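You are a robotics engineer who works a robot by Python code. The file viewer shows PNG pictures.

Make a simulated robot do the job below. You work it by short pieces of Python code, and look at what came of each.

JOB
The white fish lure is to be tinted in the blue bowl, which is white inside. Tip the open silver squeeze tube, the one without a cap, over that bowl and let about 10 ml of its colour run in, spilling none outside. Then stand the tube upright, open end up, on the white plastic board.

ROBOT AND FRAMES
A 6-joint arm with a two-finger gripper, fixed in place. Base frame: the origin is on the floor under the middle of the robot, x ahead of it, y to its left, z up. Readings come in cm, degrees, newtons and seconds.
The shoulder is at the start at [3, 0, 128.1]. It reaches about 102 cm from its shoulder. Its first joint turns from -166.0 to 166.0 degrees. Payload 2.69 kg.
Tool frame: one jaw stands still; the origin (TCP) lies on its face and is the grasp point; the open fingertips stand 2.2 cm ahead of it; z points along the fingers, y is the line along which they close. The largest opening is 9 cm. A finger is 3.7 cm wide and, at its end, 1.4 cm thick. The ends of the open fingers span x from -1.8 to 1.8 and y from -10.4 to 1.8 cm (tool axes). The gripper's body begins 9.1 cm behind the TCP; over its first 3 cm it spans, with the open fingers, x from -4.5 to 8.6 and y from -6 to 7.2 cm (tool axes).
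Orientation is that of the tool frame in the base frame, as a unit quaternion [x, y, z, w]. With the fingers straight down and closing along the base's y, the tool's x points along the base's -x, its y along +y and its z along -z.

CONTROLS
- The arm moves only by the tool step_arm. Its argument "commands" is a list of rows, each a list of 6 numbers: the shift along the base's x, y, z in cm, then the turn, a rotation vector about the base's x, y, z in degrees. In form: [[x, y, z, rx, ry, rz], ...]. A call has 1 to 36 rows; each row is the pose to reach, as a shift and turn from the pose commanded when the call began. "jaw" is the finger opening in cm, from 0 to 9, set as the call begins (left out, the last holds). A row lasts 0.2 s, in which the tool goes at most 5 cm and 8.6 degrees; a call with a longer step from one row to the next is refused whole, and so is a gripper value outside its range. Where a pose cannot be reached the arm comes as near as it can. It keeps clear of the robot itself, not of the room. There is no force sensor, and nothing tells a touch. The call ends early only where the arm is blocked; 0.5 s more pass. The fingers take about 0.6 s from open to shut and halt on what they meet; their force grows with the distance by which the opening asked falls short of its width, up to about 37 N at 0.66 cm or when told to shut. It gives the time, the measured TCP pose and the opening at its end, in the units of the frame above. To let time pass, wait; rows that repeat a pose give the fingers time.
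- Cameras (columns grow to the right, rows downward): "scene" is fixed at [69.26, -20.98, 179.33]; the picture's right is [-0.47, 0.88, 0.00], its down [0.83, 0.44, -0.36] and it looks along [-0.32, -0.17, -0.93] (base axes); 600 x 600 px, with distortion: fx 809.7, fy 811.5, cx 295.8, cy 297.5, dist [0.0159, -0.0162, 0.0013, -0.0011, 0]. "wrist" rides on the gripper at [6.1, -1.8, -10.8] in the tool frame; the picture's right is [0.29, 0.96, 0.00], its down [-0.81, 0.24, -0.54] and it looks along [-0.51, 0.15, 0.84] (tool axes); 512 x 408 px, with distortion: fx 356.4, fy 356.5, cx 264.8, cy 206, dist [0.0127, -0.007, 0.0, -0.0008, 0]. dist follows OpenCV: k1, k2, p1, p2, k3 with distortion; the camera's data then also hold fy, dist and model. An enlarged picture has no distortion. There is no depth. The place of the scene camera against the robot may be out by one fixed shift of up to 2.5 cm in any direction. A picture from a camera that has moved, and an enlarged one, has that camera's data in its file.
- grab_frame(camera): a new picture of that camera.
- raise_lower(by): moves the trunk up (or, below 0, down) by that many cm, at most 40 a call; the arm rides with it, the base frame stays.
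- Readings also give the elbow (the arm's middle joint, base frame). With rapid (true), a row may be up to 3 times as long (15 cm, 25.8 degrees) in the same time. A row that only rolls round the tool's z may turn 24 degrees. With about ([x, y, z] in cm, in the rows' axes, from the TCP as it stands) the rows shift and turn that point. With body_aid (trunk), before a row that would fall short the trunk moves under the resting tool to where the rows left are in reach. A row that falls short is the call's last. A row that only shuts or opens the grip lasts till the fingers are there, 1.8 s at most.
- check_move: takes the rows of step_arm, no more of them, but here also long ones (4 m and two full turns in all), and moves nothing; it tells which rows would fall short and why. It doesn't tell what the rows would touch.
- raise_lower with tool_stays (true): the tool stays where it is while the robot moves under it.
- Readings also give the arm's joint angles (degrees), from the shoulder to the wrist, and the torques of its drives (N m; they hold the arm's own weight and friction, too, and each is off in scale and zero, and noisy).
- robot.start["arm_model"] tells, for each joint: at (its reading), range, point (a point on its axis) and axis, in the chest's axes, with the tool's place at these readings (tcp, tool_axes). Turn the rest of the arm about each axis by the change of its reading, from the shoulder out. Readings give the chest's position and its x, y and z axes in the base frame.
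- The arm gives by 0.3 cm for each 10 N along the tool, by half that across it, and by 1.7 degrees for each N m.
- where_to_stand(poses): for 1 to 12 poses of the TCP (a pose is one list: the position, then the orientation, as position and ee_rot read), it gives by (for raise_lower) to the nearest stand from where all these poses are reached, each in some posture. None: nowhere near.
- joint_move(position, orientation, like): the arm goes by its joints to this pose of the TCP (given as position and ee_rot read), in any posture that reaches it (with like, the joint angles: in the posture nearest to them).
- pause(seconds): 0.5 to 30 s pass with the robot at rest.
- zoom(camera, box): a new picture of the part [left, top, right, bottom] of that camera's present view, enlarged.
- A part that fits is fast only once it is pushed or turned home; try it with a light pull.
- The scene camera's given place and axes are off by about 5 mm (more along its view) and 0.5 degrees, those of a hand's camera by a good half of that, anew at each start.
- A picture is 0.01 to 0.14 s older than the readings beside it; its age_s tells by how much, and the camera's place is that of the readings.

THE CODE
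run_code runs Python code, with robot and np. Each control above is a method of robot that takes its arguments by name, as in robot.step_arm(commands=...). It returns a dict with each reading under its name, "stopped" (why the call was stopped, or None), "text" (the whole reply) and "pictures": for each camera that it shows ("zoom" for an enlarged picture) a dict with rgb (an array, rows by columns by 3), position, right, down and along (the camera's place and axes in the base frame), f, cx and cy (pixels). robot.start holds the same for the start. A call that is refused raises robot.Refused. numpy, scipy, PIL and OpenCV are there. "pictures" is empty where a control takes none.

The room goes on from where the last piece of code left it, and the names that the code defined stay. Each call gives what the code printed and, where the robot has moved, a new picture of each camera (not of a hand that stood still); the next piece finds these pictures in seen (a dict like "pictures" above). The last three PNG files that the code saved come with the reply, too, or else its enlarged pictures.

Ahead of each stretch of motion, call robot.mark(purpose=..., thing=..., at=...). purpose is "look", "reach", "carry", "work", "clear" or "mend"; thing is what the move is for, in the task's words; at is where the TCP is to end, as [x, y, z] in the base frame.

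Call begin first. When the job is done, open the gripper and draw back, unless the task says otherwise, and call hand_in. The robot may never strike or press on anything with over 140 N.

Request:
begin()

```text
The code runs in /workdir/runs/start0.
t: 0.0
position: [58.78, 2.55, 113.43]
ee_rot: [0.0, 1.0, -0.001, -0.001]
grip_width: 9.0
joint angles: [-2.7, 32.9, 0.0, 100.0, 0.0, 47.0, 2.7]
joint torques: [1.52, -24.55, 0.89, -10.06, 0.05, 0.09, -0.31]
elbow: [28.13, 1.29, 160.05]
trunk travel left (down, up): [-35.0, 19.0]
chest position: [0.4, -0.02, 128.11]
chest axes: [[1.0, 0.0002, -0.0033], [-0.0002, 1.0, -0.0001], [0.0033, 0.0001, 1.0]]
at 0 s; pictures: scene, wrist
```

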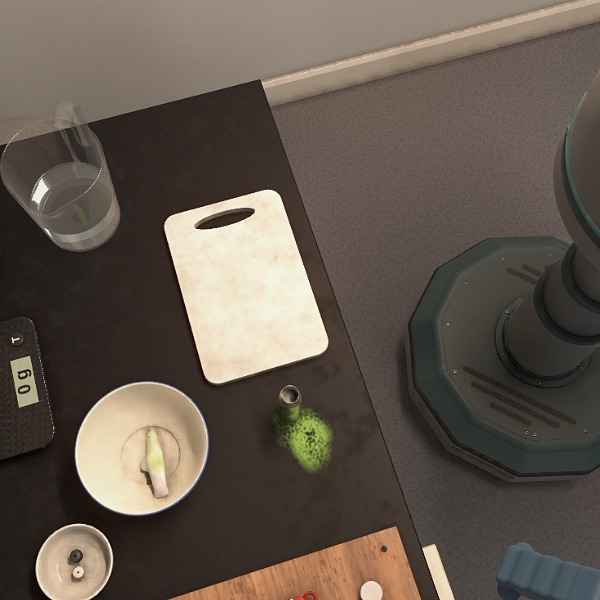

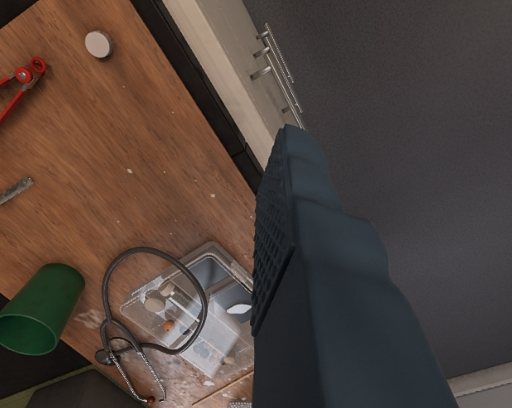

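```python
print(robot.start.keys())
for k,v in robot.start.items():
    if k not in('pictures',): print(k, v)
for c,p in robot.start['pictures'].items():
    print(c,{k:(v if k!='rgb' else v.shape) for k,v in p.items()})
from PIL import Image
z=robot.zoom(camera='scene',box=[240,360,360,480]); Image.fromarray(z['pictures']['zoom']['rgb']).save('a.png')
print({k:(v if k!='rgb' else v.shape) for k,v in z['pictures']['zoom'].items()})
z=robot.zoom(camera='scene',box=[20,360,260,600]); Image.fromarray(z['pictures']['zoom']['rgb']).save('b.png')
z=robot.zoom(camera='scene',box=[150,170,350,400]); Image.fromarray(z['pictures']['zoom']['rgb']).save('c.png')
```

```text
dict_keys(['stopped', 'text', 't', 'position', 'ee_rot', 'grip_width', 'joint angles', 'joint torques', 'elbow', 'trunk travel left (down, up)', 'chest position', 'chest axes', 'pictures', 'arm_model'])
stopped None
text t: 0.0
position: [58.78, 2.55, 113.43]
ee_rot: [0.0, 1.0, -0.001, -0.001]
grip_width: 9.0
joint angles: [-2.7, 32.9, 0.0, 100.0, 0.0, 47.0, 2.7]
joint torques: [1.52, -24.55, 0.89, -10.06, 0.05, 0.09, -0.31]
elbow: [28.13, 1.29, 160.05]
trunk travel left (down, up): [-35.0, 19.0]
chest position: [0.4, -0.02, 128.11]
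chest axes: [[1.0, 0.0002, -0.0033], [-0.0002, 1.0, -0.0001], [0.0033, 0.0001, 1.0]]
t 0.0
position [58.78, 2.55, 113.43]
ee_rot [0.0, 1.0, -0.001, -0.001]
grip_width 9.0
joint angles [-2.7, 32.9, 0.0, 100.0, 0.0, 47.0, 2.7]
joint torques [1.52, -24.55, 0.89, -10.06, 0.05, 0.09, -0.31]
elbow [28.13, 1.29, 160.05]
trunk travel left (down, up) [-35.0, 19.0]
chest position [0.4, -0.02, 128.11]
chest axes [[1.0, 0.0002, -0.0033], [-0.0002, 1.0, -0.0001], [0.0033, 0.0001, 1.0]]
arm_model {'at': [-2.66, 32.87, 0.0, 100.01, -0.02, 46.99, 2.65], 'range': [[-164.0, 164.0], [-84.0, 118.0], [0.0, 0.0], [2.0, 147.0], [-164.0, 164.0], [-115.0, 115.0], [-172.0, 172.0]], 'point': [[2.64, -0.01, -17.24], [2.58, -0.01, 0.08], [9.15, 0.29, 10.32], [27.79, 1.16, 32.08], [39.26, 1.69, 26.86], [57.95, 2.56, 9.6], [57.99, 2.56, 2.6]], 'axis': [[0.0033, 0.0001, -1.0], [-0.0464, 0.9989, 0.0], [0.0, 0.0, 0.0], [-0.0464, 0.9989, 0.0], [0.7342, 0.0341, -0.6781], [-0.0466, 0.9989, -0.0003], [0.0055, 0.0, -1.0]], 'slides': [False, False, False, False, False, False, False], 'tcp': [58.08, 2.56, -14.2], 'tool_axes': [[-1.0, -0.0003, -0.0055], [-0.0003, 1.0, 0.0], [0.0055, 0.0, -1.0]]}
scene {'position': array([ 69.26, -20.98, 179.33]), 'right': array([-0.4665,  0.8845,  0.    ]), 'down': array([ 0.8253,  0.4352, -0.3599]), 'along': array([-0.3183, -0.1679, -0.933 ]), 'f': 809.7, 'cx': 295.8, 'cy': 297.5, 'fy': 811.5, 'dist': array([ 0.0159, -0.0162,  0.0013, -0.0011,  0.    ]), 'model': 'radial', 'age_s': 0.074, 'rgb': (600, 600, 3)}
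wrist {'position': array([ 52.7 ,   0.71, 124.2 ]), 'right': array([-2.887e-01,  9.575e-01,  2.000e-04]), 'down': array([0.808 , 0.2435, 0.5365]), 'along': array([ 0.5136,  0.155 , -0.8439]), 'f': 356.4, 'cx': 264.8, 'cy': 206.0, 'fy': 356.5, 'dist': array([ 0.0127, -0.007 ,  0.    , -0.0008,  0.    ]), 'model': 'radial', 'age_s': 0.029, 'rgb': (408, 512, 3)}
{'position': array([ 69.26, -20.98, 179.33]), 'right': array([-0.4665,  0.8845,  0.    ]), 'down': array([ 0.8253,  0.4352, -0.3599]), 'along': array([-0.3183, -0.1679, -0.933 ]), 'f': 4048.9, 'cx': 278.7, 'cy': -310.3, 'age_s': 0.074, 'rgb': (600, 600, 3)}
at 0 s; pictures: a.png, b.png, c.png
```

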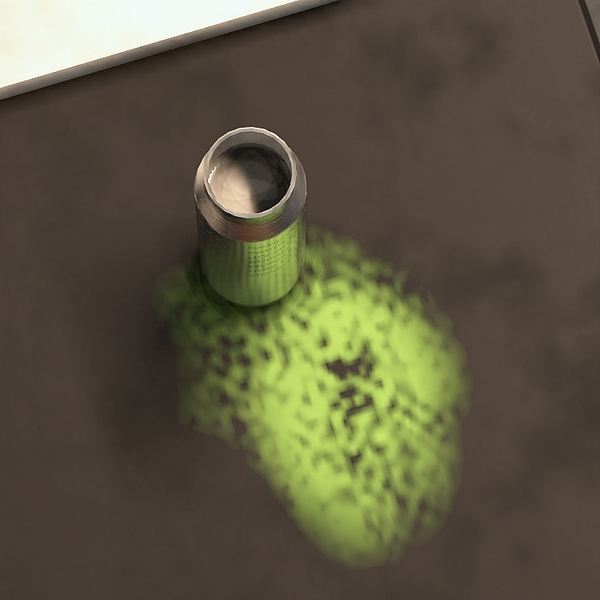

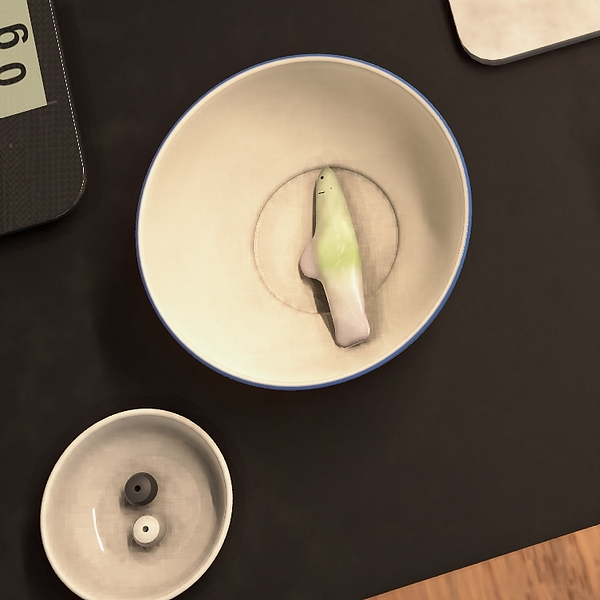

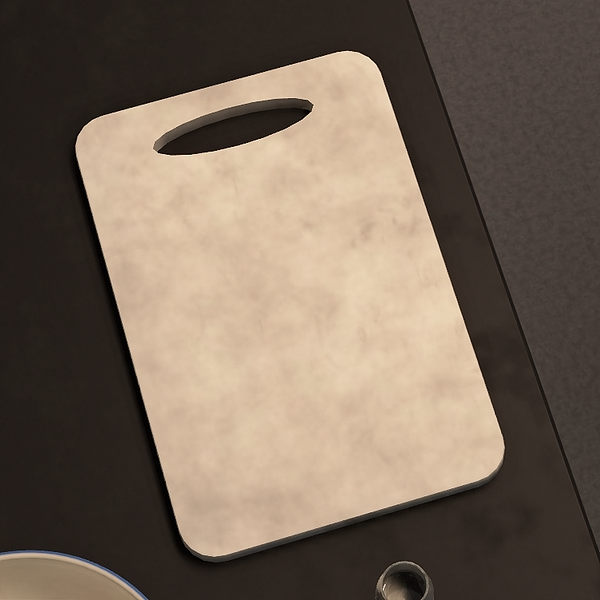

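```python
import cv2
from scipy.spatial.transform import Rotation as R
S0=robot.start['pictures']['scene']; W0=robot.start['pictures']['wrist']
def ray(p,u,v):
    fy=p.get('fy',p['f'])
    K=np.array([[p['f'],0,p['cx']],[0,fy,p['cy']],[0,0,1.]])
    d=p.get('dist',np.zeros(5))
    x,y=cv2.undistortPoints(np.array([[[u,v]]],float),K,np.array(d,float))[0,0]
    r=np.array(p['along'])+x*np.array(p['right'])+y*np.array(p['down'])
    return np.array(p['position'],float), r/np.linalg.norm(r)
def onz(p,u,v,z):
    o,r=ray(p,u,v); return o+r*(z-o[2])/r[2]
def proj(p,X):
    X=np.atleast_2d(X)-np.array(p['position'])
    c=np.stack([X@p['right'],X@p['down'],X@p['along']],1)
    fy=p.get('fy',p['f'])
    K=np.array([[p['f'],0,p['cx']],[0,fy,p['cy']],[0,0,1.]])
    return cv2.projectPoints(c,np.zeros(3),np.zeros(3),K,np.array(p.get('dist',np.zeros(5)),float))[0][:,0]
def tri(*rs):
    A=np.zeros((3,3));b=np.zeros(3)
    for o,r in rs:
        M=np.eye(3)-np.outer(r,r);A+=M;b+=M@o
    X=np.linalg.solve(A,b)
    return X,[np.linalg.norm(np.cross(X-o,r)) for o,r in rs]
def zoom(cam,box,fn=None):
    z=robot.zoom(camera=cam,box=box)['pictures']['zoom']
    if fn: Image.fromarray(z['rgb']).save(fn)
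    return z
za=zoom('scene',[280,480,440,600],'a.png')
zb=zoom('wrist',[0,0,160,130],'b.png')
zc=zoom('scene',[260,375,320,435],'c.png')
print(tri(ray(S0,371,591),ray(W0,97,44)))
print(za['rgb'].shape,zb['rgb'].shape)
```

```text
(array([ 63.44493161, -14.55276338,  83.05851118]), [np.float64(0.01926951890898251), np.float64(0.01926951890897833)])
(600, 600, 3) (410, 512, 3)
at 0 s; pictures: a.png, b.png, c.png
```

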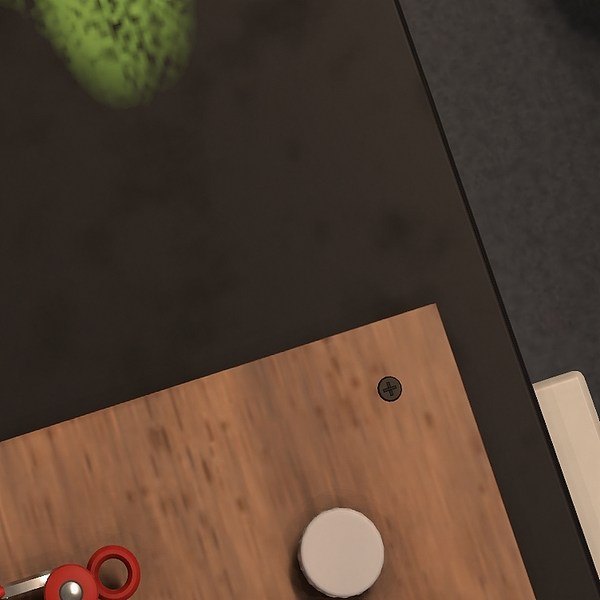

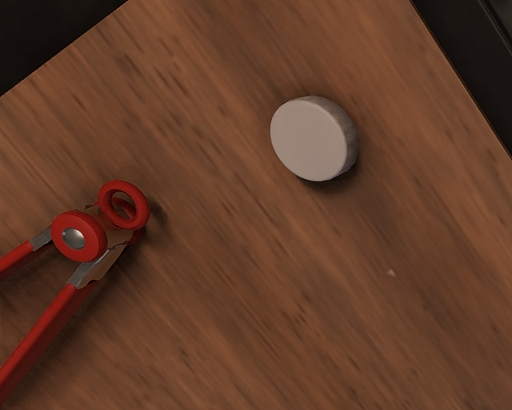

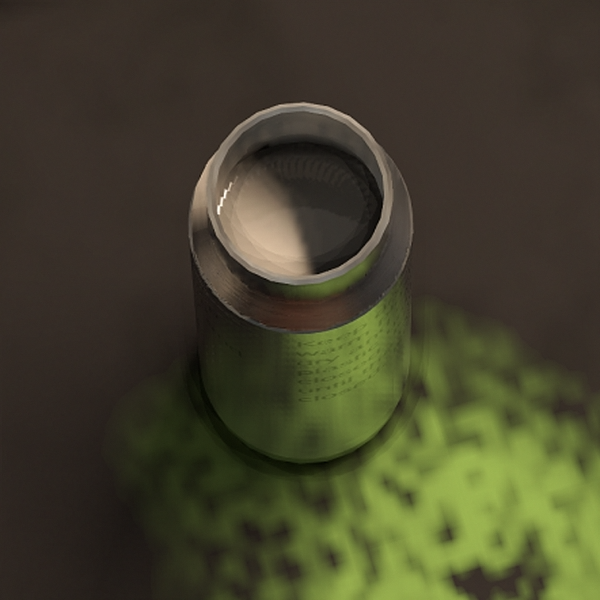

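```python
print(tri(ray(za,342,552),ray(zb,308,139)))
print(tri(ray(za,114,570),ray(zb,124,205)))
print(tri(ray(za,71,591),ray(zb,73,239)))
for zt in (79,80,81,82):
    print('table',zt)
    print(' tube base',onz(zc,303,368,zt))
    b=onz(zc,303,368,zt)
    for h in (4,5,6,7,8): print('   ',h,onz(zc,299,193,zt+h).round(2))
    print(' board',[onz(S0,u,v,zt+1).round(1) for u,v in [(163,217),(279,187),(331,351),(209,387)]])
    print(' table edge',[onz(S0,u,v,zt).round(1) for u,v in [(261,80),(421,548),(0,145)]])
    print(' bowl bottom',onz(S0,150,456,zt+0.6).round(1))
    print(' bowl rim',[onz(S0,u,v,zt+7).round(1) for u,v in [(75,455),(209,440),(146,381),(138,516)]])
```

```text
(array([ 63.5294732 , -14.49667131,  83.05456838]), [np.float64(0.10801049851672256), np.float64(0.10801049851671234)])
(array([ 67.23051828, -20.21876864,  83.68237425]), [np.float64(0.015004419277238681), np.float64(0.015004419277236248)])
(array([ 68.33046549, -21.08506521,  85.19677625]), [np.float64(0.04016550686459084), np.float64(0.04016550686460757)])
table 79
 tube base [ 48.96325032 -32.46725611  79.        ]
    4 [ 47.88 -33.07  83.  ]
    5 [ 48.1  -32.94  84.  ]
    6 [ 48.32 -32.82  85.  ]
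    7 [ 48.55 -32.69  86.  ]
    8 [ 48.77 -32.57  87.  ]
 board [array([ 33.4, -60.4,  80. ]), array([ 22. , -48.6,  80. ]), array([ 39.8, -31.4,  80. ]), array([ 51.1, -42.9,  80. ])]
 table edge [array([  7. , -59.7,  79. ]), array([ 56.2, -11.1,  79. ]), array([ 34.1, -87.3,  79. ])]
 bowl bottom [ 61.9 -45.   79.6]
 bowl rim [array([ 66.3, -51.2,  86. ]), array([ 57.7, -38.4,  86. ]), array([ 55.1, -48.6,  86. ]), array([ 68.7, -41.2,  86. ])]
table 80
 tube base [ 49.16555023 -32.35276139  80.        ]
    4 [ 48.1  -32.94  84.  ]
    5 [ 48.32 -32.82  85.  ]
    6 [ 48.55 -32.69  86.  ]
    7 [ 48.77 -32.57  87.  ]
    8 [ 48.99 -32.44  88.  ]
 board [array([ 33.8, -60. ,  81. ]), array([ 22.4, -48.3,  81. ]), array([ 40.1, -31.3,  81. ]), array([ 51.3, -42.7,  81. ])]
 table edge [array([  7.6, -59.3,  80. ]), array([ 56.3, -11.2,  80. ]), array([ 34.5, -86.6,  80. ])]
 bowl bottom [ 62.  -44.8  80.6]
 bowl rim [array([ 66.3, -50.8,  87. ]), array([ 57.8, -38.2,  87. ]), array([ 55.2, -48.3,  87. ]), array([ 68.7, -41. ,  87. ])]
table 81
 tube base [ 49.36785013 -32.23826666  81.        ]
    4 [ 48.32 -32.82  85.  ]
    5 [ 48.55 -32.69  86.  ]
    6 [ 48.77 -32.57  87.  ]
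    7 [ 48.99 -32.44  88.  ]
    8 [ 49.21 -32.32  89.  ]
 board [array([ 34.1, -59.6,  82. ]), array([ 22.9, -48. ,  82. ]), array([ 40.3, -31.2,  82. ]), array([ 51.5, -42.5,  82. ])]
 table edge [array([  8.2, -58.9,  81. ]), array([ 56.4, -11.3,  81. ]), array([ 34.8, -85.9,  81. ])]
 bowl bottom [ 62.1 -44.6  81.6]
 bowl rim [array([ 66.4, -50.5,  88. ]), array([ 57.9, -38.1,  88. ]), array([ 55.4, -48. ,  88. ]), array([ 68.7, -40.8,  88. ])]
table 82
 tube base [ 49.57015004 -32.12377193  82.        ]
    4 [ 48.55 -32.69  86.  ]
    5 [ 48.77 -32.57  87.  ]
    6 [ 48.99 -32.44  88.  ]
    7 [ 49.21 -32.32  89.  ]
    8 [ 49.43 -32.19  90.  ]
 board [array([ 34.5, -59.2,  83. ]), array([ 23.4, -47.7,  83. ]), array([ 40.6, -31.1,  83. ]), array([ 51.7, -42.2,  83. ])]
 table edge [array([  8.8, -58.5,  82. ]), array([ 56.6, -11.4,  82. ]), array([ 35.2, -85.3,  82. ])]
 bowl bottom [ 62.2 -44.3  82.6]
 bowl rim [array([ 66.4, -50.2,  89. ]), array([ 58. , -37.9,  89. ]), array([ 55.5, -47.7,  89. ]), array([ 68.7, -40.5,  89. ])]
at 0 s; pictures: none, as the robot has not moved
```

```python
zs=[zoom('scene',[240,350,340,450]) for i in range(6)]
im=np.mean([z['rgb'].astype(float) for z in zs],0)
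zt_=zs[0]
c=im[190:470,200:400]
c=np.clip((c/255)**0.6*300,0,255).astype(np.uint8)
Image.fromarray(c).resize((800,1120),Image.BICUBIC).save('a.png')
zoom('scene',[0,90,170,260],'b.png')
zbowl=zoom('scene',[70,375,215,520],'c.png')
```

```text
at 0 s; pictures: a.png, b.png, c.png
```

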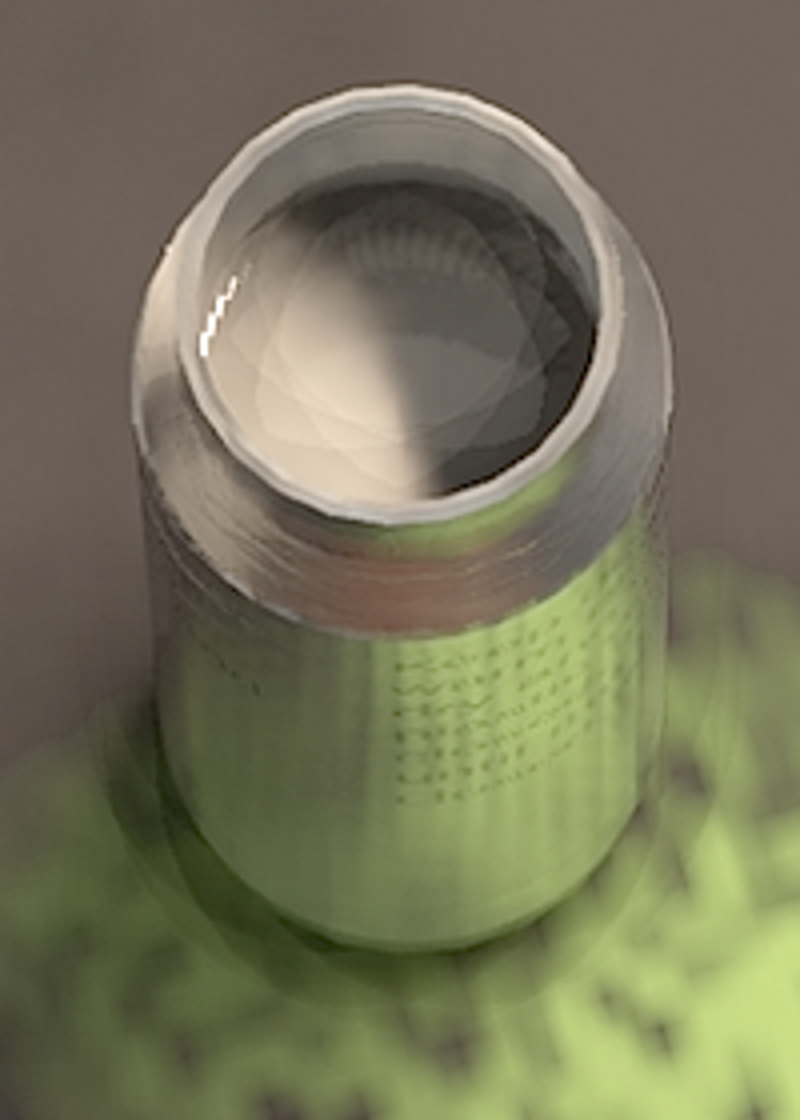

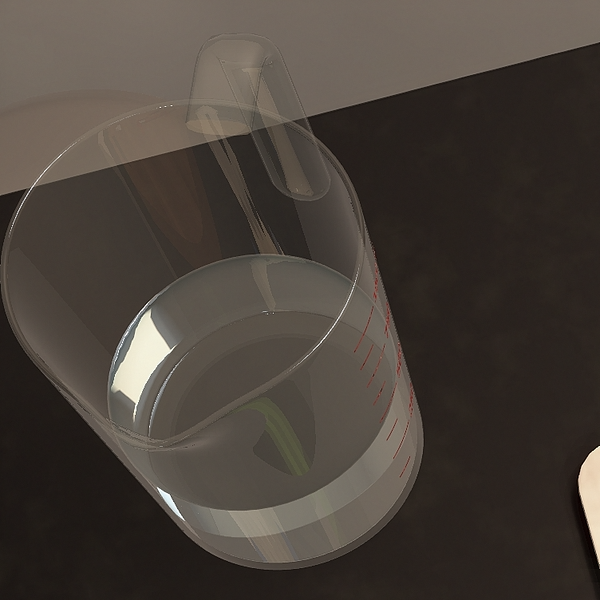

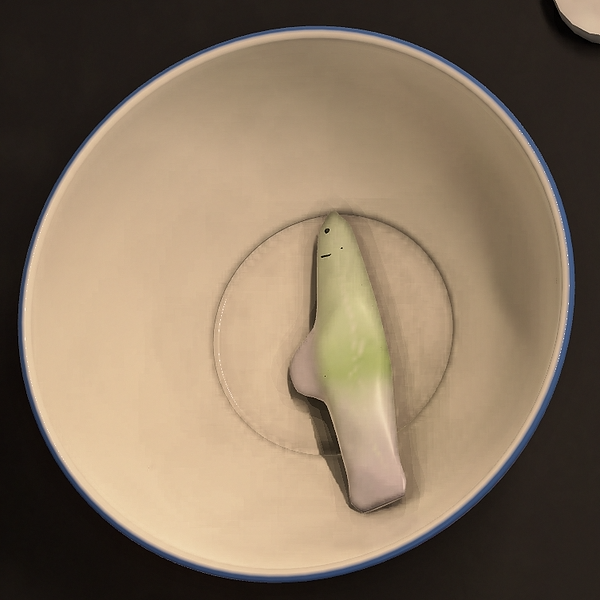

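```python
AM=robot.start['arm_model']
from scipy.optimize import least_squares
CH=np.array(robot.start['chest position']); CA=np.array(robot.start['chest axes'])
def fk(q,dz=0,allp=False):
    Rm=np.eye(3);t=np.zeros(3);pts=[]
    for i in range(7):
        a=np.array(AM['axis'][i]);p=np.array(AM['point'][i])
        pts.append(Rm@p+t)
        if np.linalg.norm(a)<.5: continue
        Ri=R.from_rotvec(a/np.linalg.norm(a)*np.radians(q[i]-AM['at'][i])).as_matrix()
        t=t+Rm@(p-Ri@p);Rm=Rm@Ri
    P=Rm@np.array(AM['tcp'])+t; T=Rm@np.array(AM['tool_axes']).T
    P=CA.T@P+CH+[0,0,dz];T=CA.T@T
    if allp: return P,T,[CA.T@p+CH+[0,0,dz] for p in pts]
    return P,T
print(fk(AM['at']))
rng_=np.array(AM['range']); idx=[0,1,3,4,5,6]
def ik(P,T,q0,dz=0):
    def f(x):
        q=np.zeros(7);q[idx]=x
        p,t=fk(q,dz)
        return np.r_[p-P,R.from_matrix(t@T.T).as_rotvec()*30]
    x0=np.clip(np.array(q0,float)[idx],rng_[idx,0]+.1,rng_[idx,1]-.1)
    s=least_squares(f,x0,bounds=(rng_[idx,0],rng_[idx,1]))
    q=np.zeros(7);q[idx]=s.x
    return q,np.linalg.norm(s.fun)
def ori(az,al,top=True):
    az,al=np.radians([az,al])
    h=np.array([np.cos(az),np.sin(az),0]);u=np.array([0,0,1.])
    z=h*np.cos(al)-u*np.sin(al); x=h*np.sin(al)+u*np.cos(al)
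    if not top:x=-x
    return np.stack([x,np.cross(z,x),z],1)
tube=np.array([49.4,-32.2,85.5]);bowl=np.array([62.1,-44.6,95])
for dz in (0,-15):
  for az in (-125,-105,-90,-75,-60,-20,0,20,45):
    for al in (35,):
        sols=[]
        for q0 in ([35,50,0,100,0,-30,170],[35,50,0,100,0,-30,-170],[35,50,0,100,100,30,60],[35,50,0,100,-100,30,-60],[35,50,0,100,140,30,0],[35,50,0,100,-140,30,0]):
            q,e=ik(tube,ori(az,al),q0,dz)
            if e<.05 and not any(np.abs(q-s).max()<1 for s in sols): sols.append(q)
        for q in sols:
            qq=q;out=[]
            for th in np.arange(0,101,10):
                P=tube+(bowl-tube)*min(1,th/50); 
                qq,e=ik(P,ori(az,al+th),qq,dz); out.append(e)
            print(dz,az,al,q.round(0),'->',qq.round(0),round(max(out),2))
```

```text
(array([ 58.432628,   2.550196, 113.71808 ]), array([[-1.00001809e+00, -5.00000000e-04,  2.20000000e-03],
       [-5.00550000e-04,  9.99999940e-01, -9.89000000e-05],
       [-2.19997000e-03, -9.90100000e-05, -1.00001815e+00]]))
0 -125 35 [ 16.  80.   0.  76. 122. -66. 154.] -> [ 33.  60.   0.  90. 164.  -4. 119.] 27.39
0 -125 35 [ 16.  80.   0.  76. -58.  66. -26.] -> [  50.   93.    0.   19.   43.   84. -116.] 0.0
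0 -105 35 [ 15.  75.   0.  90. 100. -56. 163.] -> [ 33.  65.   0.  73. 164. -38.  85.] 29.82
0 -105 35 [ 15.  75.   0.  90. -80.  56. -17.] -> [  48.   95.    0.   12.   37.   95. -126.] 4.0
0 -90 35 [  15.   73.    0.  100. -101.   54.   -8.] -> [  46.   95.    0.   12.   31.   99. -136.] 6.7
0 -75 35 [  18.   72.    0.  108. -123.   55.    1.] -> [  44.   94.    0.   12.   24.  103. -147.] 8.91
0 -60 35 [  23.   72.    0.  114. -145.   60.    4.] -> [  42.   93.    0.   12.   15.  106. -160.] 10.5
0 -20 35 [ 42.  72.   0. 117. 160.  63.  -4.] -> [ 34.  93.   0.  12. -11. 107. 165.] 10.93
0 0 35 [ 50.  72.   0. 111. 131.  57.  -3.] -> [ 30.  94.   0.  12. -23. 103. 148.] 9.03
0 20 35 [ 54.  73.   0. 100. 102.  54.   7.] -> [ 27.  95.   0.  12. -33.  98. 133.] 6.02
0 45 35 [  55.   77.    0.   84. -111.  -60. -158.] -> [  41.   61.    0.   87. -164.  -11. -110.] 28.48
0 45 35 [55. 77.  0. 84. 69. 60. 22.] -> [ 25.  96.   0.  12. -42.  90. 117.] 1.15
-15 -125 35 [ 16.  61.   0.  88. 124. -69. 149.] -> [ 32.  45.   0.  94. 164. -14. 119.] 28.77
-15 -125 35 [ 16.  61.   0.  88. -56.  69. -31.] -> [  50.   73.    0.   37.   43.   86. -114.] 0.0
-15 -105 35 [ 15.  56.   0. 103. 105. -58. 155.] -> [  35.   86.    0.    2.  164. -111.   56.] 30.06
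-15 -105 35 [ 15.  56.   0. 103. -75.  58. -25.] -> [  48.   85.    0.   12.   39.  104. -119.] 2.78
-15 -90 35 [ 15.  53.   0. 112.  85. -52. 162.] -> [  36.   87.    0.    2.  164. -115.   39.] 27.0
-15 -90 35 [ 15.  53.   0. 112. -95.  52. -18.] -> [  47.   85.    0.   12.   33.  109. -131.] 5.59
-15 -75 35 [ 18.  51.   0. 120.  63. -51. 171.] -> [  36.   84.    0.    9.  164. -115.   24.] 23.39
-15 -75 35 [  18.   51.    0.  120. -117.   51.   -9.] -> [  44.   84.    0.   12.   26.  114. -143.] 7.93
-15 -60 35 [  23.   50.    0.  127. -141.   52.   -3.] -> [  42.   82.    0.   14.   16.  115. -157.] 9.64
-15 -20 35 [ 42.  49.   0. 130. 158.  54.   0.] -> [ 34.  82.   0.  15. -12. 115. 163.] 10.13
-15 0 35 [ 50.  51.   0. 123. 126.  51.   6.] -> [ 30.  84.   0.  12. -25. 114. 144.] 8.06
-15 20 35 [  54.   53.    0.  113.  -85.  -52. -162.] -> [  38.   86.    0.    2. -164. -115.  -42.] 27.88
-15 20 35 [ 54.  53.   0. 113.  95.  52.  18.] -> [ 27.  85.   0.  12. -35. 108. 127.] 4.88
-15 45 35 [  55.   58.    0.   96. -115.  -63. -151.] -> [  42.   47.    0.   89. -164.  -24. -110.] 29.85
-15 45 35 [55. 58.  0. 96. 65. 63. 29.] -> [ 25.  81.   0.  20. -42.  96. 112.] 0.0
at 0 s; pictures: none, as the robot has not moved
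```

```python
for dz in (0,-10,-18):
  for az in (-115,-125,-135,-145):
    al=45
    q,e=ik(tube,ori(az,al),[16,80,0,76,-58,66,-26],dz)
    h=np.array([np.cos(np.radians(az)),np.sin(np.radians(az)),0])
    Pp=np.array([62.1,-44.6,92])-4*h
    qq=q;out=[]
    for th in np.arange(0,111,10):
        P=tube+(Pp-tube)*min(1,th/50)
        qq,e=ik(P,ori(az,al+th),qq,dz); out.append((th,qq.round(0),round(e,2)))
    qb,eb=ik(np.array([37,-45.6,86.5]),ori(az,al),q,dz)
    print(dz,az,q.round(0),'| 80',out[8][1:],'| 100',out[10][1:],'| board',qb.round(0),round(eb,2))
    print('     pts',[p.round(0) for p in fk(out[9][1],dz,True)[2][3:]])
print('jug',onz(S0,84,214,81),onz(S0,52,165,100),'small bowl',onz(S0,75,563,84),'scale',onz(S0,33,318,83),onz(S0,55,445,83))
```

```text
0 -115 [ 18.  73.   0.  88. -65.  51. -25.] | 80 (array([  44.,   97.,    0.,   12.,   33.,   85., -116.]), np.float64(0.02)) | 100 (array([  48.,  100.,    0.,   12.,   49.,   92., -121.]), np.float64(2.75)) | board [ 36.  69.   0.  99. -89.  44. -18.] 0.0
     pts [array([ 31., -29., 119.]), array([ 39., -38., 118.]), array([ 56., -55., 110.]), array([ 58., -50., 104.])]
0 -125 [ 18.  75.   0.  81. -55.  56. -28.] | 80 (array([  44.,   86.,    0.,   35.,   37.,   70., -116.]), np.float64(0.0)) | 100 (array([  49.,  101.,    0.,   12.,   53.,   87., -116.]), np.float64(0.81)) | board [ 36.  70.   0.  93. -75.  47. -23.] 0.0
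     pts [array([ 30., -29., 122.]), array([ 39., -39., 120.]), array([ 55., -55., 109.]), array([ 58., -51., 104.])]
0 -135 [ 19.  77.   0.  74. -46.  62. -29.] | 80 (array([  45.,   81.,    0.,   44.,   41.,   61., -112.]), np.float64(0.0)) | 100 (array([  49.,   91.,    0.,   34.,   58.,   74., -121.]), np.float64(0.0)) | board [ 36.  72.   0.  87. -63.  52. -27.] 0.0
     pts [array([ 31., -30., 128.]), array([ 39., -39., 124.]), array([ 53., -54., 109.]), array([ 56., -50., 104.])]
0 -145 [ 21.  80.   0.  67. -39.  68. -29.] | 80 (array([  44.,   78.,    0.,   52.,   45.,   52., -109.]), np.float64(0.0)) | 100 (array([  49.,   84.,    0.,   49.,   66.,   63., -125.]), np.float64(0.0)) | board [ 37.  74.   0.  80. -53.  57. -29.] 0.0
     pts [array([ 31., -30., 131.]), array([ 39., -38., 126.]), array([ 52., -52., 108.]), array([ 56., -49., 104.])]
-10 -115 [ 18.  60.   0.  96. -62.  53. -31.] | 80 (array([  44.,   79.,    0.,   34.,   33.,   82., -118.]), np.float64(0.0)) | 100 (array([  48.,   93.,    0.,   12.,   50.,   98., -116.]), np.float64(1.05)) | board [ 36.  56.   0. 106. -83.  44. -26.] 0.0
     pts [array([ 31., -29., 116.]), array([ 40., -38., 116.]), array([ 57., -56., 109.]), array([ 59., -51., 104.])]
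-10 -125 [ 18.  62.   0.  89. -53.  58. -32.] | 80 (array([  44.,   74.,    0.,   44.,   36.,   72., -114.]), np.float64(0.0)) | 100 (array([  49.,   84.,    0.,   32.,   53.,   86., -119.]), np.float64(0.0)) | board [ 36.  58.   0. 100. -70.  49. -30.] 0.0
     pts [array([ 31., -30., 123.]), array([ 39., -39., 121.]), array([ 55., -55., 109.]), array([ 57., -51., 104.])]
-10 -135 [ 19.  65.   0.  83. -45.  64. -32.] | 80 (array([  45.,   70.,    0.,   52.,   40.,   64., -109.]), np.float64(0.0)) | 100 (array([  49.,   77.,    0.,   48.,   58.,   74., -121.]), np.float64(0.0)) | board [ 36.  60.   0.  94. -60.  54. -32.] 0.0
     pts [array([ 30., -29., 126.]), array([ 39., -38., 123.]), array([ 53., -54., 109.]), array([ 57., -50., 104.])]
-10 -145 [ 21.  67.   0.  76. -38.  71. -31.] | 80 (array([  44.,   67.,    0.,   58.,   43.,   56., -105.]), np.float64(0.0)) | 100 (array([  49.,   72.,    0.,   59.,   65.,   64., -123.]), np.float64(0.0)) | board [ 37.  62.   0.  88. -51.  60. -33.] 0.0
     pts [array([ 30., -29., 129.]), array([ 38., -37., 125.]), array([ 52., -52., 109.]), array([ 56., -49., 104.])]
-18 -115 [ 18.  51.   0.  99. -58.  56. -37.] | 80 (array([  44.,   72.,    0.,   36.,   33.,   86., -116.]), np.float64(0.0)) | 100 (array([  48.,   88.,    0.,   12.,   51.,  103., -111.]), np.float64(0.37)) | board [ 36.  46.   0. 109. -76.  46. -35.] 0.0
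     pts [array([ 31., -29., 115.]), array([ 40., -38., 116.]), array([ 57., -56., 110.]), array([ 59., -52., 105.])]
-18 -125 [ 18.  53.   0.  93. -50.  62. -37.] | 80 (array([  44.,   67.,    0.,   45.,   36.,   77., -111.]), np.float64(0.0)) | 100 (array([  49.,   75.,    0.,   38.,   53.,   87., -117.]), np.float64(0.0)) | board [ 36.  48.   0. 104. -65.  51. -38.] 0.0
     pts [array([ 30., -29., 120.]), array([ 39., -38., 119.]), array([ 55., -55., 109.]), array([ 57., -51., 104.])]
-18 -135 [ 19.  56.   0.  87. -43.  68. -36.] | 80 (array([  45.,   64.,    0.,   53.,   38.,   68., -106.]), np.float64(0.0)) | 100 (array([  49.,   69.,    0.,   52.,   57.,   76., -118.]), np.float64(0.0)) | board [ 36.  50.   0.  98. -56.  57. -39.] 0.0
     pts [array([ 29., -28., 123.]), array([ 38., -37., 121.]), array([ 53., -54., 108.]), array([ 56., -50., 103.])]
-18 -145 [ 21.  59.   0.  80. -37.  74. -34.] | 80 (array([  44.,   60.,    0.,   59.,   41.,   60., -100.]), np.float64(0.0)) | 100 (array([  49.,   64.,    0.,   62.,   63.,   66., -118.]), np.float64(0.0)) | board [ 37.  53.   0.  91. -49.  63. -38.] 0.0
     pts [array([ 29., -28., 126.]), array([ 37., -36., 123.]), array([ 52., -52., 109.]), array([ 56., -49., 104.])]
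jug [ 38.38073963 -69.66427328  81.        ] [ 40.87893821 -66.76575758 100.        ] small bowl [ 76.26273197 -45.14942624  84.        ] scale [ 54.26891287 -66.31278479  83.        ] [ 66.31115989 -54.88046632  83.        ]
at 0 s; pictures: none, as the robot has not moved
```

```python
from scipy.spatial.transform import Slerp
ST={'P':np.array(robot.start['position'],float),'T':R.from_quat(robot.start['ee_rot']).as_matrix()}
LOG=[]
def rows_of(poses):
    return [list(map(float,np.r_[P-ST['P'],np.degrees(R.from_matrix(T@ST['T'].T).as_rotvec())])) for P,T in poses]
def run(poses,jaw=None,check=True):
    rows=rows_of(poses)
    kw={} if jaw is None else {'jaw':jaw}
    r=robot.step_arm(commands=rows,**kw)
    ST['P'],ST['T']=np.array(poses[-1][0],float),poses[-1][1]
    Tm=R.from_quat(r['ee_rot']).as_matrix()
    print('t',r['t'],'pos',r['position'],'err',(np.array(r['position'])-ST['P']).round(2),'rot err',np.degrees(R.from_matrix(Tm@ST['T'].T).as_rotvec()).round(2),'grip',r['grip_width'],'stopped',r['stopped'],'q',r['joint angles'])
    LOG.append(r)
    return r
def ease(n):
    s=np.arange(1,n+1)/n
    return 0.5-0.5*np.cos(np.pi*s)
def seg(P1,T1,n,P0=None,T0=None):
    P0=ST['P'] if P0 is None else P0; T0=ST['T'] if T0 is None else T0
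    sl=Slerp([0,1],R.from_matrix([T0,T1]))
    return [(P0+(np.array(P1)-P0)*s,sl(min(1,s)).as_matrix()) for s in ease(n)]
AZ=-135; AL=45
TG=ori(AZ,AL); hd=np.array([np.cos(np.radians(AZ)),np.sin(np.radians(AZ)),0]); yd=TG[:,1]
V1=np.array([49.4,-32.2,103])-6*hd+2.6*yd
poses=seg(V1,TG,16)
print(V1, robot.check_move(commands=rows_of(poses))['text'])
robot.mark(purpose='reach',thing='open silver squeeze tube',at=[48.5,-31.3,85.5])
r1=run(poses,jaw=6)
print(r1['pictures'].keys())
```

```text
[ 51.80416306 -26.11888168 103.        ] every row is in reach
t 4.3 pos [51.69, -26.04, 103.01] err [-0.11  0.08  0.01] rot err [ 0.07 -0.22 -0.2 ] grip 5.99 stopped None q [13.3, 56.0, 0.0, 86.4, -39.5, 70.3, -33.1]
dict_keys([])
at 4 s; pictures: scene, wrist
```

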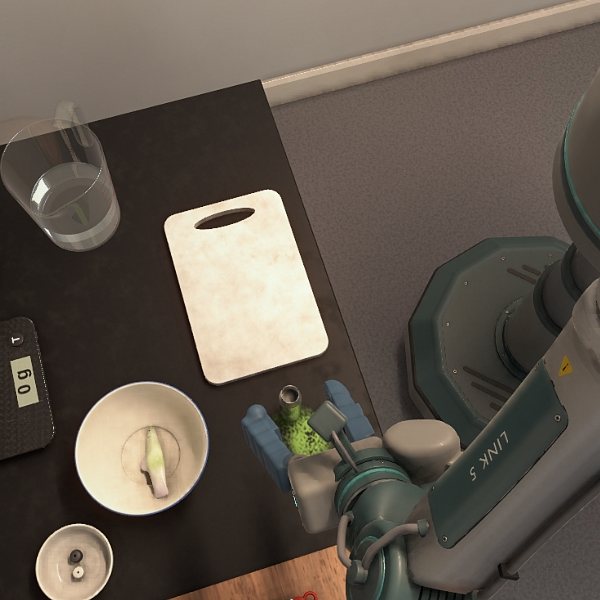

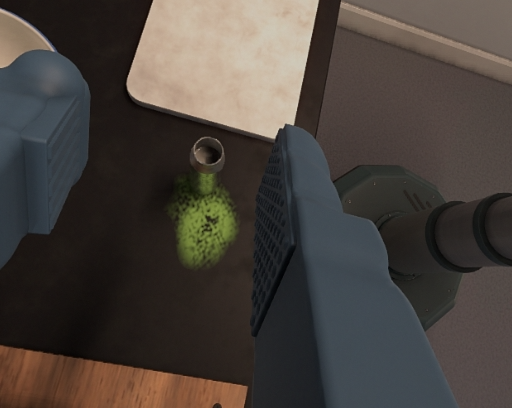

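```python
W1=seen['wrist'];S1=seen['scene']
print({k:v for k,v in W1.items() if k!='rgb'})
z1=zoom('wrist',[157,125,257,205],'a.png')
z1b=zoom('wrist',[110,70,310,280],'b.png')
z1c=zoom('wrist',[0,0,160,128],'c.png')
print(z1['rgb'].shape,z1b['rgb'].shape)
```

```text
{'position': array([ 55.37, -25.08, 115.01]), 'right': array([-0.8186,  0.5372,  0.203 ]), 'down': array([ 0.5056,  0.8418, -0.1889]), 'along': array([-0.2724, -0.0521, -0.9608]), 'f': 356.4, 'cx': 264.8, 'cy': 206.0, 'fy': 356.5, 'dist': array([ 0.0127, -0.007 ,  0.    , -0.0008,  0.    ]), 'model': 'radial', 'age_s': 0.034}
(410, 512, 3) (410, 512, 3)
at 4 s; pictures: a.png, b.png, c.png
```

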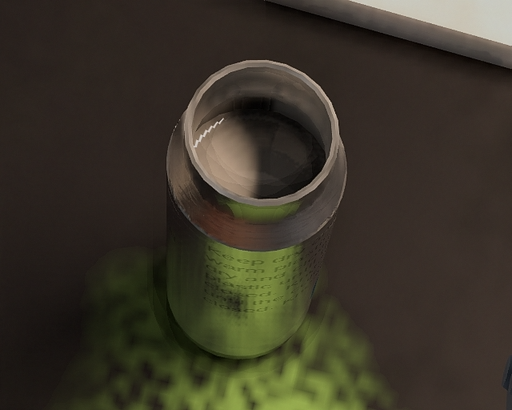

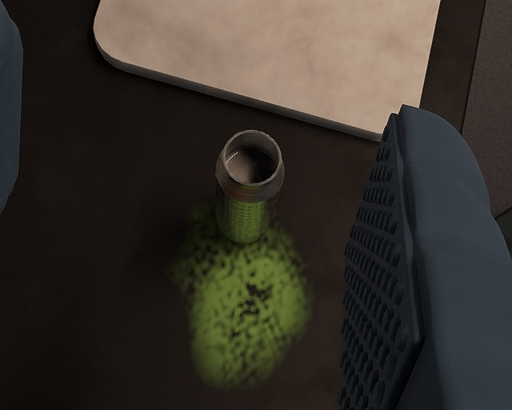

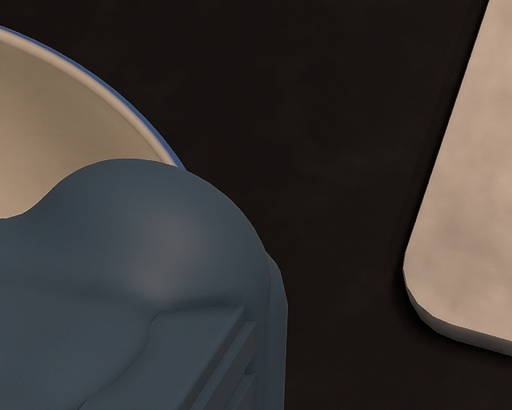

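```python
def show(z,fn,box=None,s=2,g=0.7,pts=None,grid=50):
    im=z['rgb'] if isinstance(z,dict) else z
    im=np.clip((im/255.)**g*270,0,255).astype(np.uint8)
    l,t=0,0
    if box: l,t,r,b=box; im=im[t:b,l:r]
    im=cv2.resize(im,None,fx=s,fy=s,interpolation=cv2.INTER_CUBIC).copy()
    if pts is not None:
        for p in pts:
            cv2.circle(im,(int(round((p[0]+.5-l)*s-.5)),int(round((p[1]+.5-t)*s-.5))),1,(255,0,0),-1)
    if grid:
        for x in range(-(-l//grid)*grid,l+im.shape[1]//s,grid):
            cv2.line(im,((x-l)*s,0),((x-l)*s,8),(255,255,0));cv2.putText(im,str(x),((x-l)*s,20),0,.4,(255,255,0))
        for y in range(-(-t//grid)*grid,t+im.shape[0]//s,grid):
            cv2.line(im,(0,(y-t)*s),(8,(y-t)*s),(255,255,0));cv2.putText(im,str(y),(10,(y-t)*s+4),0,.4,(255,255,0))
    Image.fromarray(im).save(fn)
print('mouth',tri(ray(zc,299.5,193),ray(z1,262,132)))
zst=zoom('scene',[240,360,360,480])
a0=np.array(Image.open('a.png'))
# stain hole
ZS0=dict(S0); 
print('stain',tri(ray(S0,240+347/5-.4,360+366/5-.4),ray(z1b,256,291)))
print('screw',tri(ray(za,389,389),ray(W1,217,406)))
for z in (89,90,91,92):
    a=onz(zc,299.5,193,z);b=onz(z1,262,132,z)
    print(z,a.round(2),b.round(2),185/8097*((a-zc['position'])@zc['along']),155/z1['f']*((b-z1['position'])@z1['along']))
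show(z1,'a.png',[140,40,380,380],3)
show(z1b,'b.png',[140,100,340,400],3)
```

```text
mouth (array([ 49.28828531, -32.32406678,  88.90870429]), [np.float64(0.09792505699267372), np.float64(0.09792505699267505)])
stain (array([ 51.36824844, -28.45989144,  84.57602678]), [np.float64(0.26191398004276395), np.float64(0.261913980042777)])
screw (array([ 58.81343189, -15.21597724,  83.80413922]), [np.float64(0.04860272929234351), np.float64(0.04860272929234317)])
89 [ 49.21 -32.31  89.  ] [ 49.41 -32.3   89.  ] 2.114870860309608 2.2902990067473334
90 [ 49.43 -32.19  90.  ] [ 49.64 -32.02  90.  ] 2.091458141829484 2.202244450547897
91 [ 49.65 -32.06  91.  ] [ 49.87 -31.74  91.  ] 2.0680454233493597 2.114189894348461
92 [ 49.87 -31.93  92.  ] [ 50.1  -31.47  92.  ] 2.0446327048692354 2.026135338149025
at 4 s; pictures: a.png, b.png
```

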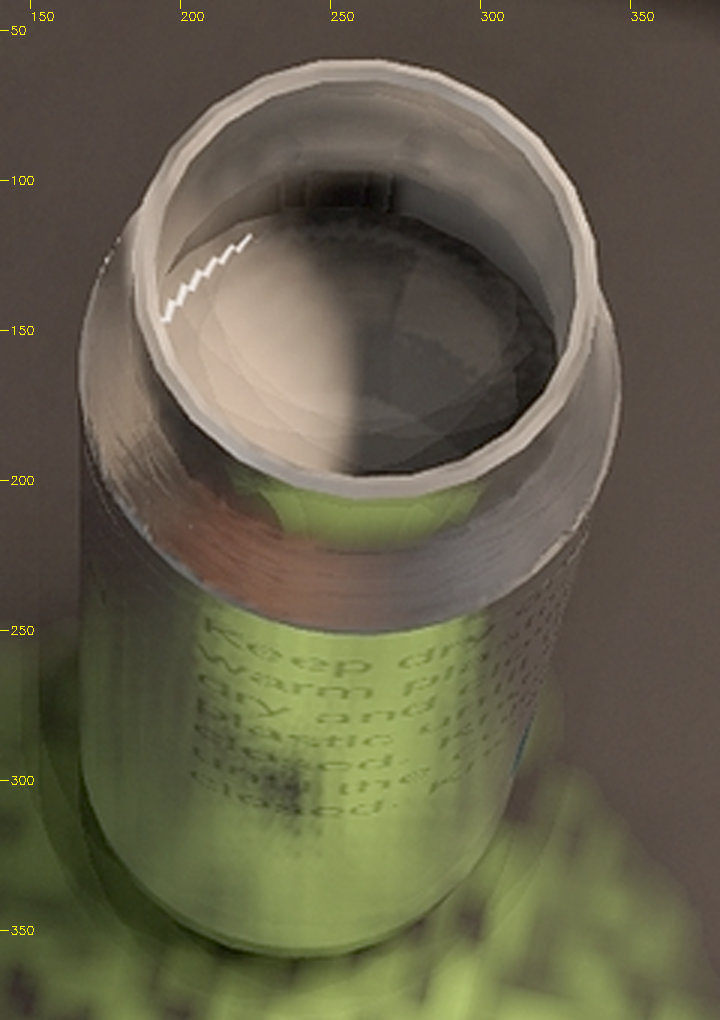

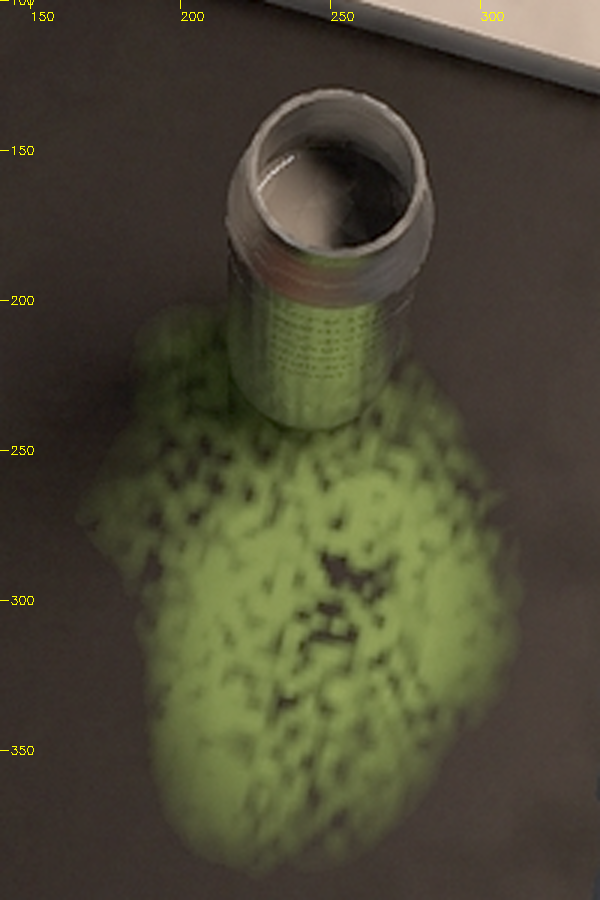

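```python
V2=np.array([49.9,-31.7,96.0])+2.6*yd-0.5*hd
r2=run(seg(V2,TG,7))
W2=robot.grab_frame(camera='wrist')['pictures']['wrist']
u=proj(W2,[[49.9,-31.7,91.3],[49.9,-31.7,82.5]]);print(u)
cx,cy=(u.mean(0)).astype(int)
z2=zoom('wrist',[int(cx-65),int(cy-55),int(cx+65),int(cy+49)],'a.png')
z2m=zoom('wrist',[int(u[0,0]-43),int(u[0,1]-30),int(u[0,0]+43),int(u[0,1]+39)],'b.png')
z2b=zoom('wrist',[110,90,330,330],'c.png')
```

```text
t 6.0 pos [48.42, -29.47, 96.13] err [0.   0.04 0.13] rot err [ 0.17 -0.18 -0.24] grip 5.99 stopped None q [17.1, 61.6, 0.0, 88.9, -44.3, 62.9, -29.0]
[[190.36468038 192.83658224]
 [190.00630404 220.67561984]]
at 6 s; pictures: scene, wrist, a.png, b.png, c.png
```

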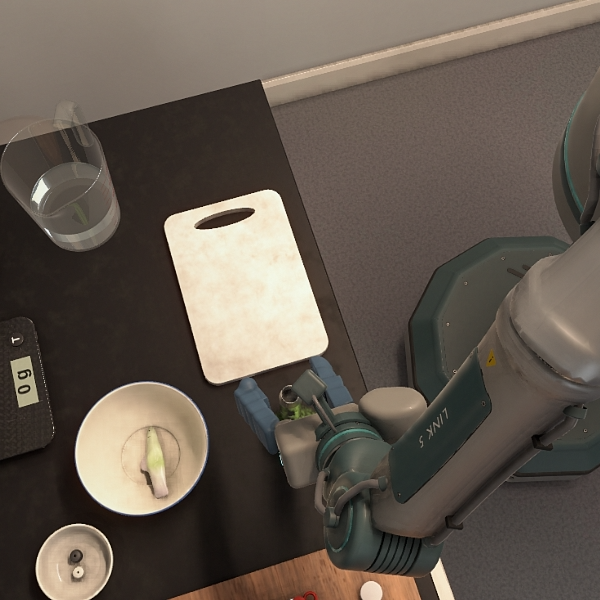

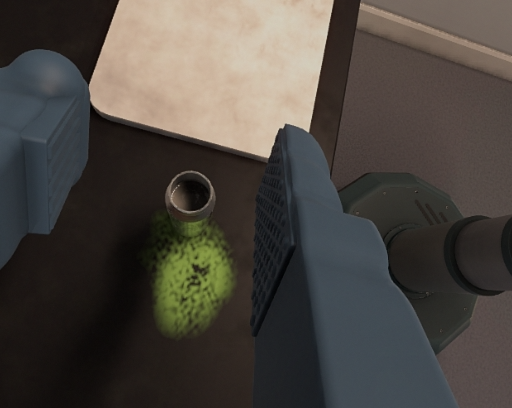

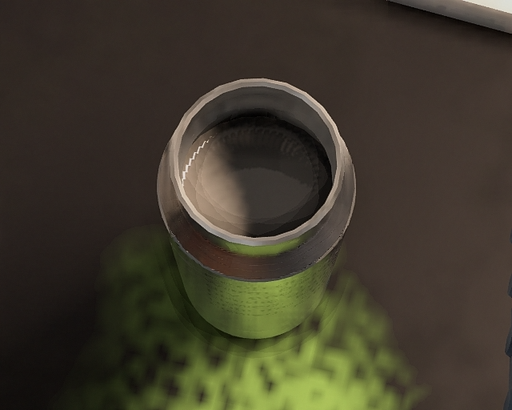

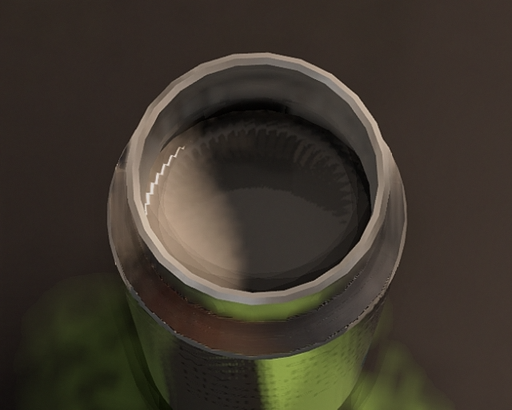

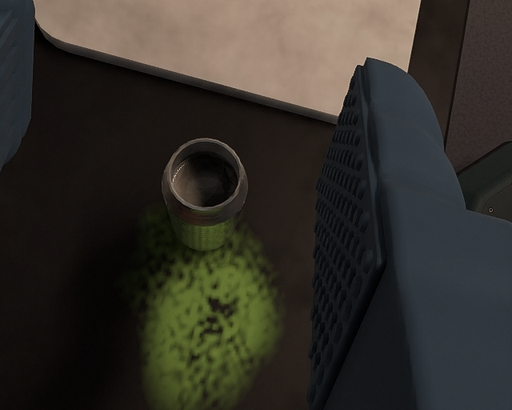

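```python
def circ(c,r,z,n=360):
    a=np.linspace(0,2*np.pi,n,endpoint=False)
    return np.stack([c[0]+r*np.cos(a),c[1]+r*np.sin(a),np.full(n,z)],1)
def cres(p,pts,c,r,z):
    return [np.linalg.norm(onz(p,u,v,z)[:2]-c[:2])-r for u,v in pts]
obs={'mo':[(z1,[(260.7,59.7),(183.5,128.3),(339,136.7),(261.7,205.5)]),(z2,[(259,78),(169,162),(344,163),(255,246)]),(z2m,[(261,53),(126,179),(391,180),(254,304)])],
 'sh':[(z1,[(166,163.3),(347,173.3),(256.7,250.5)]),(z2,[(157,185),(356,185),(255,281)]),(z2m,[(108,212),(407,212),(255,358)])],
 'ba':[(z1,[(241.7,358.5),(180,330),(290,342)]),(z2,[(254,338),(205,320),(300,322)])]}
def f(x):
    c=x[:2];o=[]
    for p,pts in obs['mo']:o+=cres(p,pts,c,x[2],x[3])
    for p,pts in obs['sh']:o+=cres(p,pts,c,x[4],x[5])
    for p,pts in obs['ba']:o+=cres(p,pts,c,x[4]-.03,x[6])
    return o
s=least_squares(f,[49.9,-31.7,1.03,91.3,1.25,90,82.5]);print(s.x.round(3),np.round(s.fun,3))
# table from stain features
g1=cv2.cvtColor(z1b['rgb'],cv2.COLOR_RGB2GRAY);g2=cv2.cvtColor(z2b['rgb'],cv2.COLOR_RGB2GRAY)
def ortho(p,z,x0,x1,y0,y1,res=.02):
    xs=np.arange(x0,x1,res);ys=np.arange(y0,y1,res);X,Y=np.meshgrid(xs,ys)
    uv=proj(p,np.stack([X.ravel(),Y.ravel(),np.full(X.size,z)],1)).reshape(*X.shape,2).astype(np.float32)
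    return cv2.remap(p['rgb'],uv[...,0],uv[...,1],cv2.INTER_LINEAR)
for z in np.arange(81,84.6,.5):
    a=ortho(z1b,z,50,54,-30,-25.5)[...,1].astype(np.float32);b=ortho(z2b,z,50,54,-30,-25.5)[...,1].astype(np.float32)
    m=cv2.matchTemplate(a,b[40:-40,40:-40],cv2.TM_CCOEFF_NORMED);_,mx,_,loc=cv2.minMaxLoc(m)
    print(z,round(mx,3),(np.array(loc)-40)*.02)
x=s.x
show(z1,'a.png',[140,40,380,380],3,pts=np.vstack([proj(z1,circ(x,x[2],x[3],60)),proj(z1,circ(x,x[4],x[5],60)),proj(z1,circ(x,x[4],x[6],60))]))
show(z2,'b.png',[130,60,380,360],3,pts=np.vstack([proj(z2,circ(x,x[2],x[3],60)),proj(z2,circ(x,x[4],x[5],60)),proj(z2,circ(x,x[4],x[6],60))]))
show(z2m,'c.png',[100,40,420,370],3,g=.5)
```

```text
[ 49.776 -31.863   1.073  90.606   1.315  89.224  81.82 ] [-0.024 -0.01  -0.004 -0.002  0.015  0.014 -0.011  0.003  0.01   0.009
  0.007 -0.008 -0.017  0.     0.003  0.003 -0.004 -0.004 -0.003 -0.004
 -0.005 -0.023 -0.008  0.051 -0.004  0.031 -0.016]
81.0 0.993 [-0.12 -0.12]
81.5 0.993 [-0.06 -0.06]
82.0 0.995 [-0.02 -0.02]
82.5 0.997 [0.04 0.04]
83.0 0.995 [0.08 0.1 ]
83.5 0.996 [0.14 0.14]
84.0 0.993 [0.2 0.2]
84.5 0.99 [0.24 0.24]
at 6 s; pictures: a.png, b.png, c.png
```

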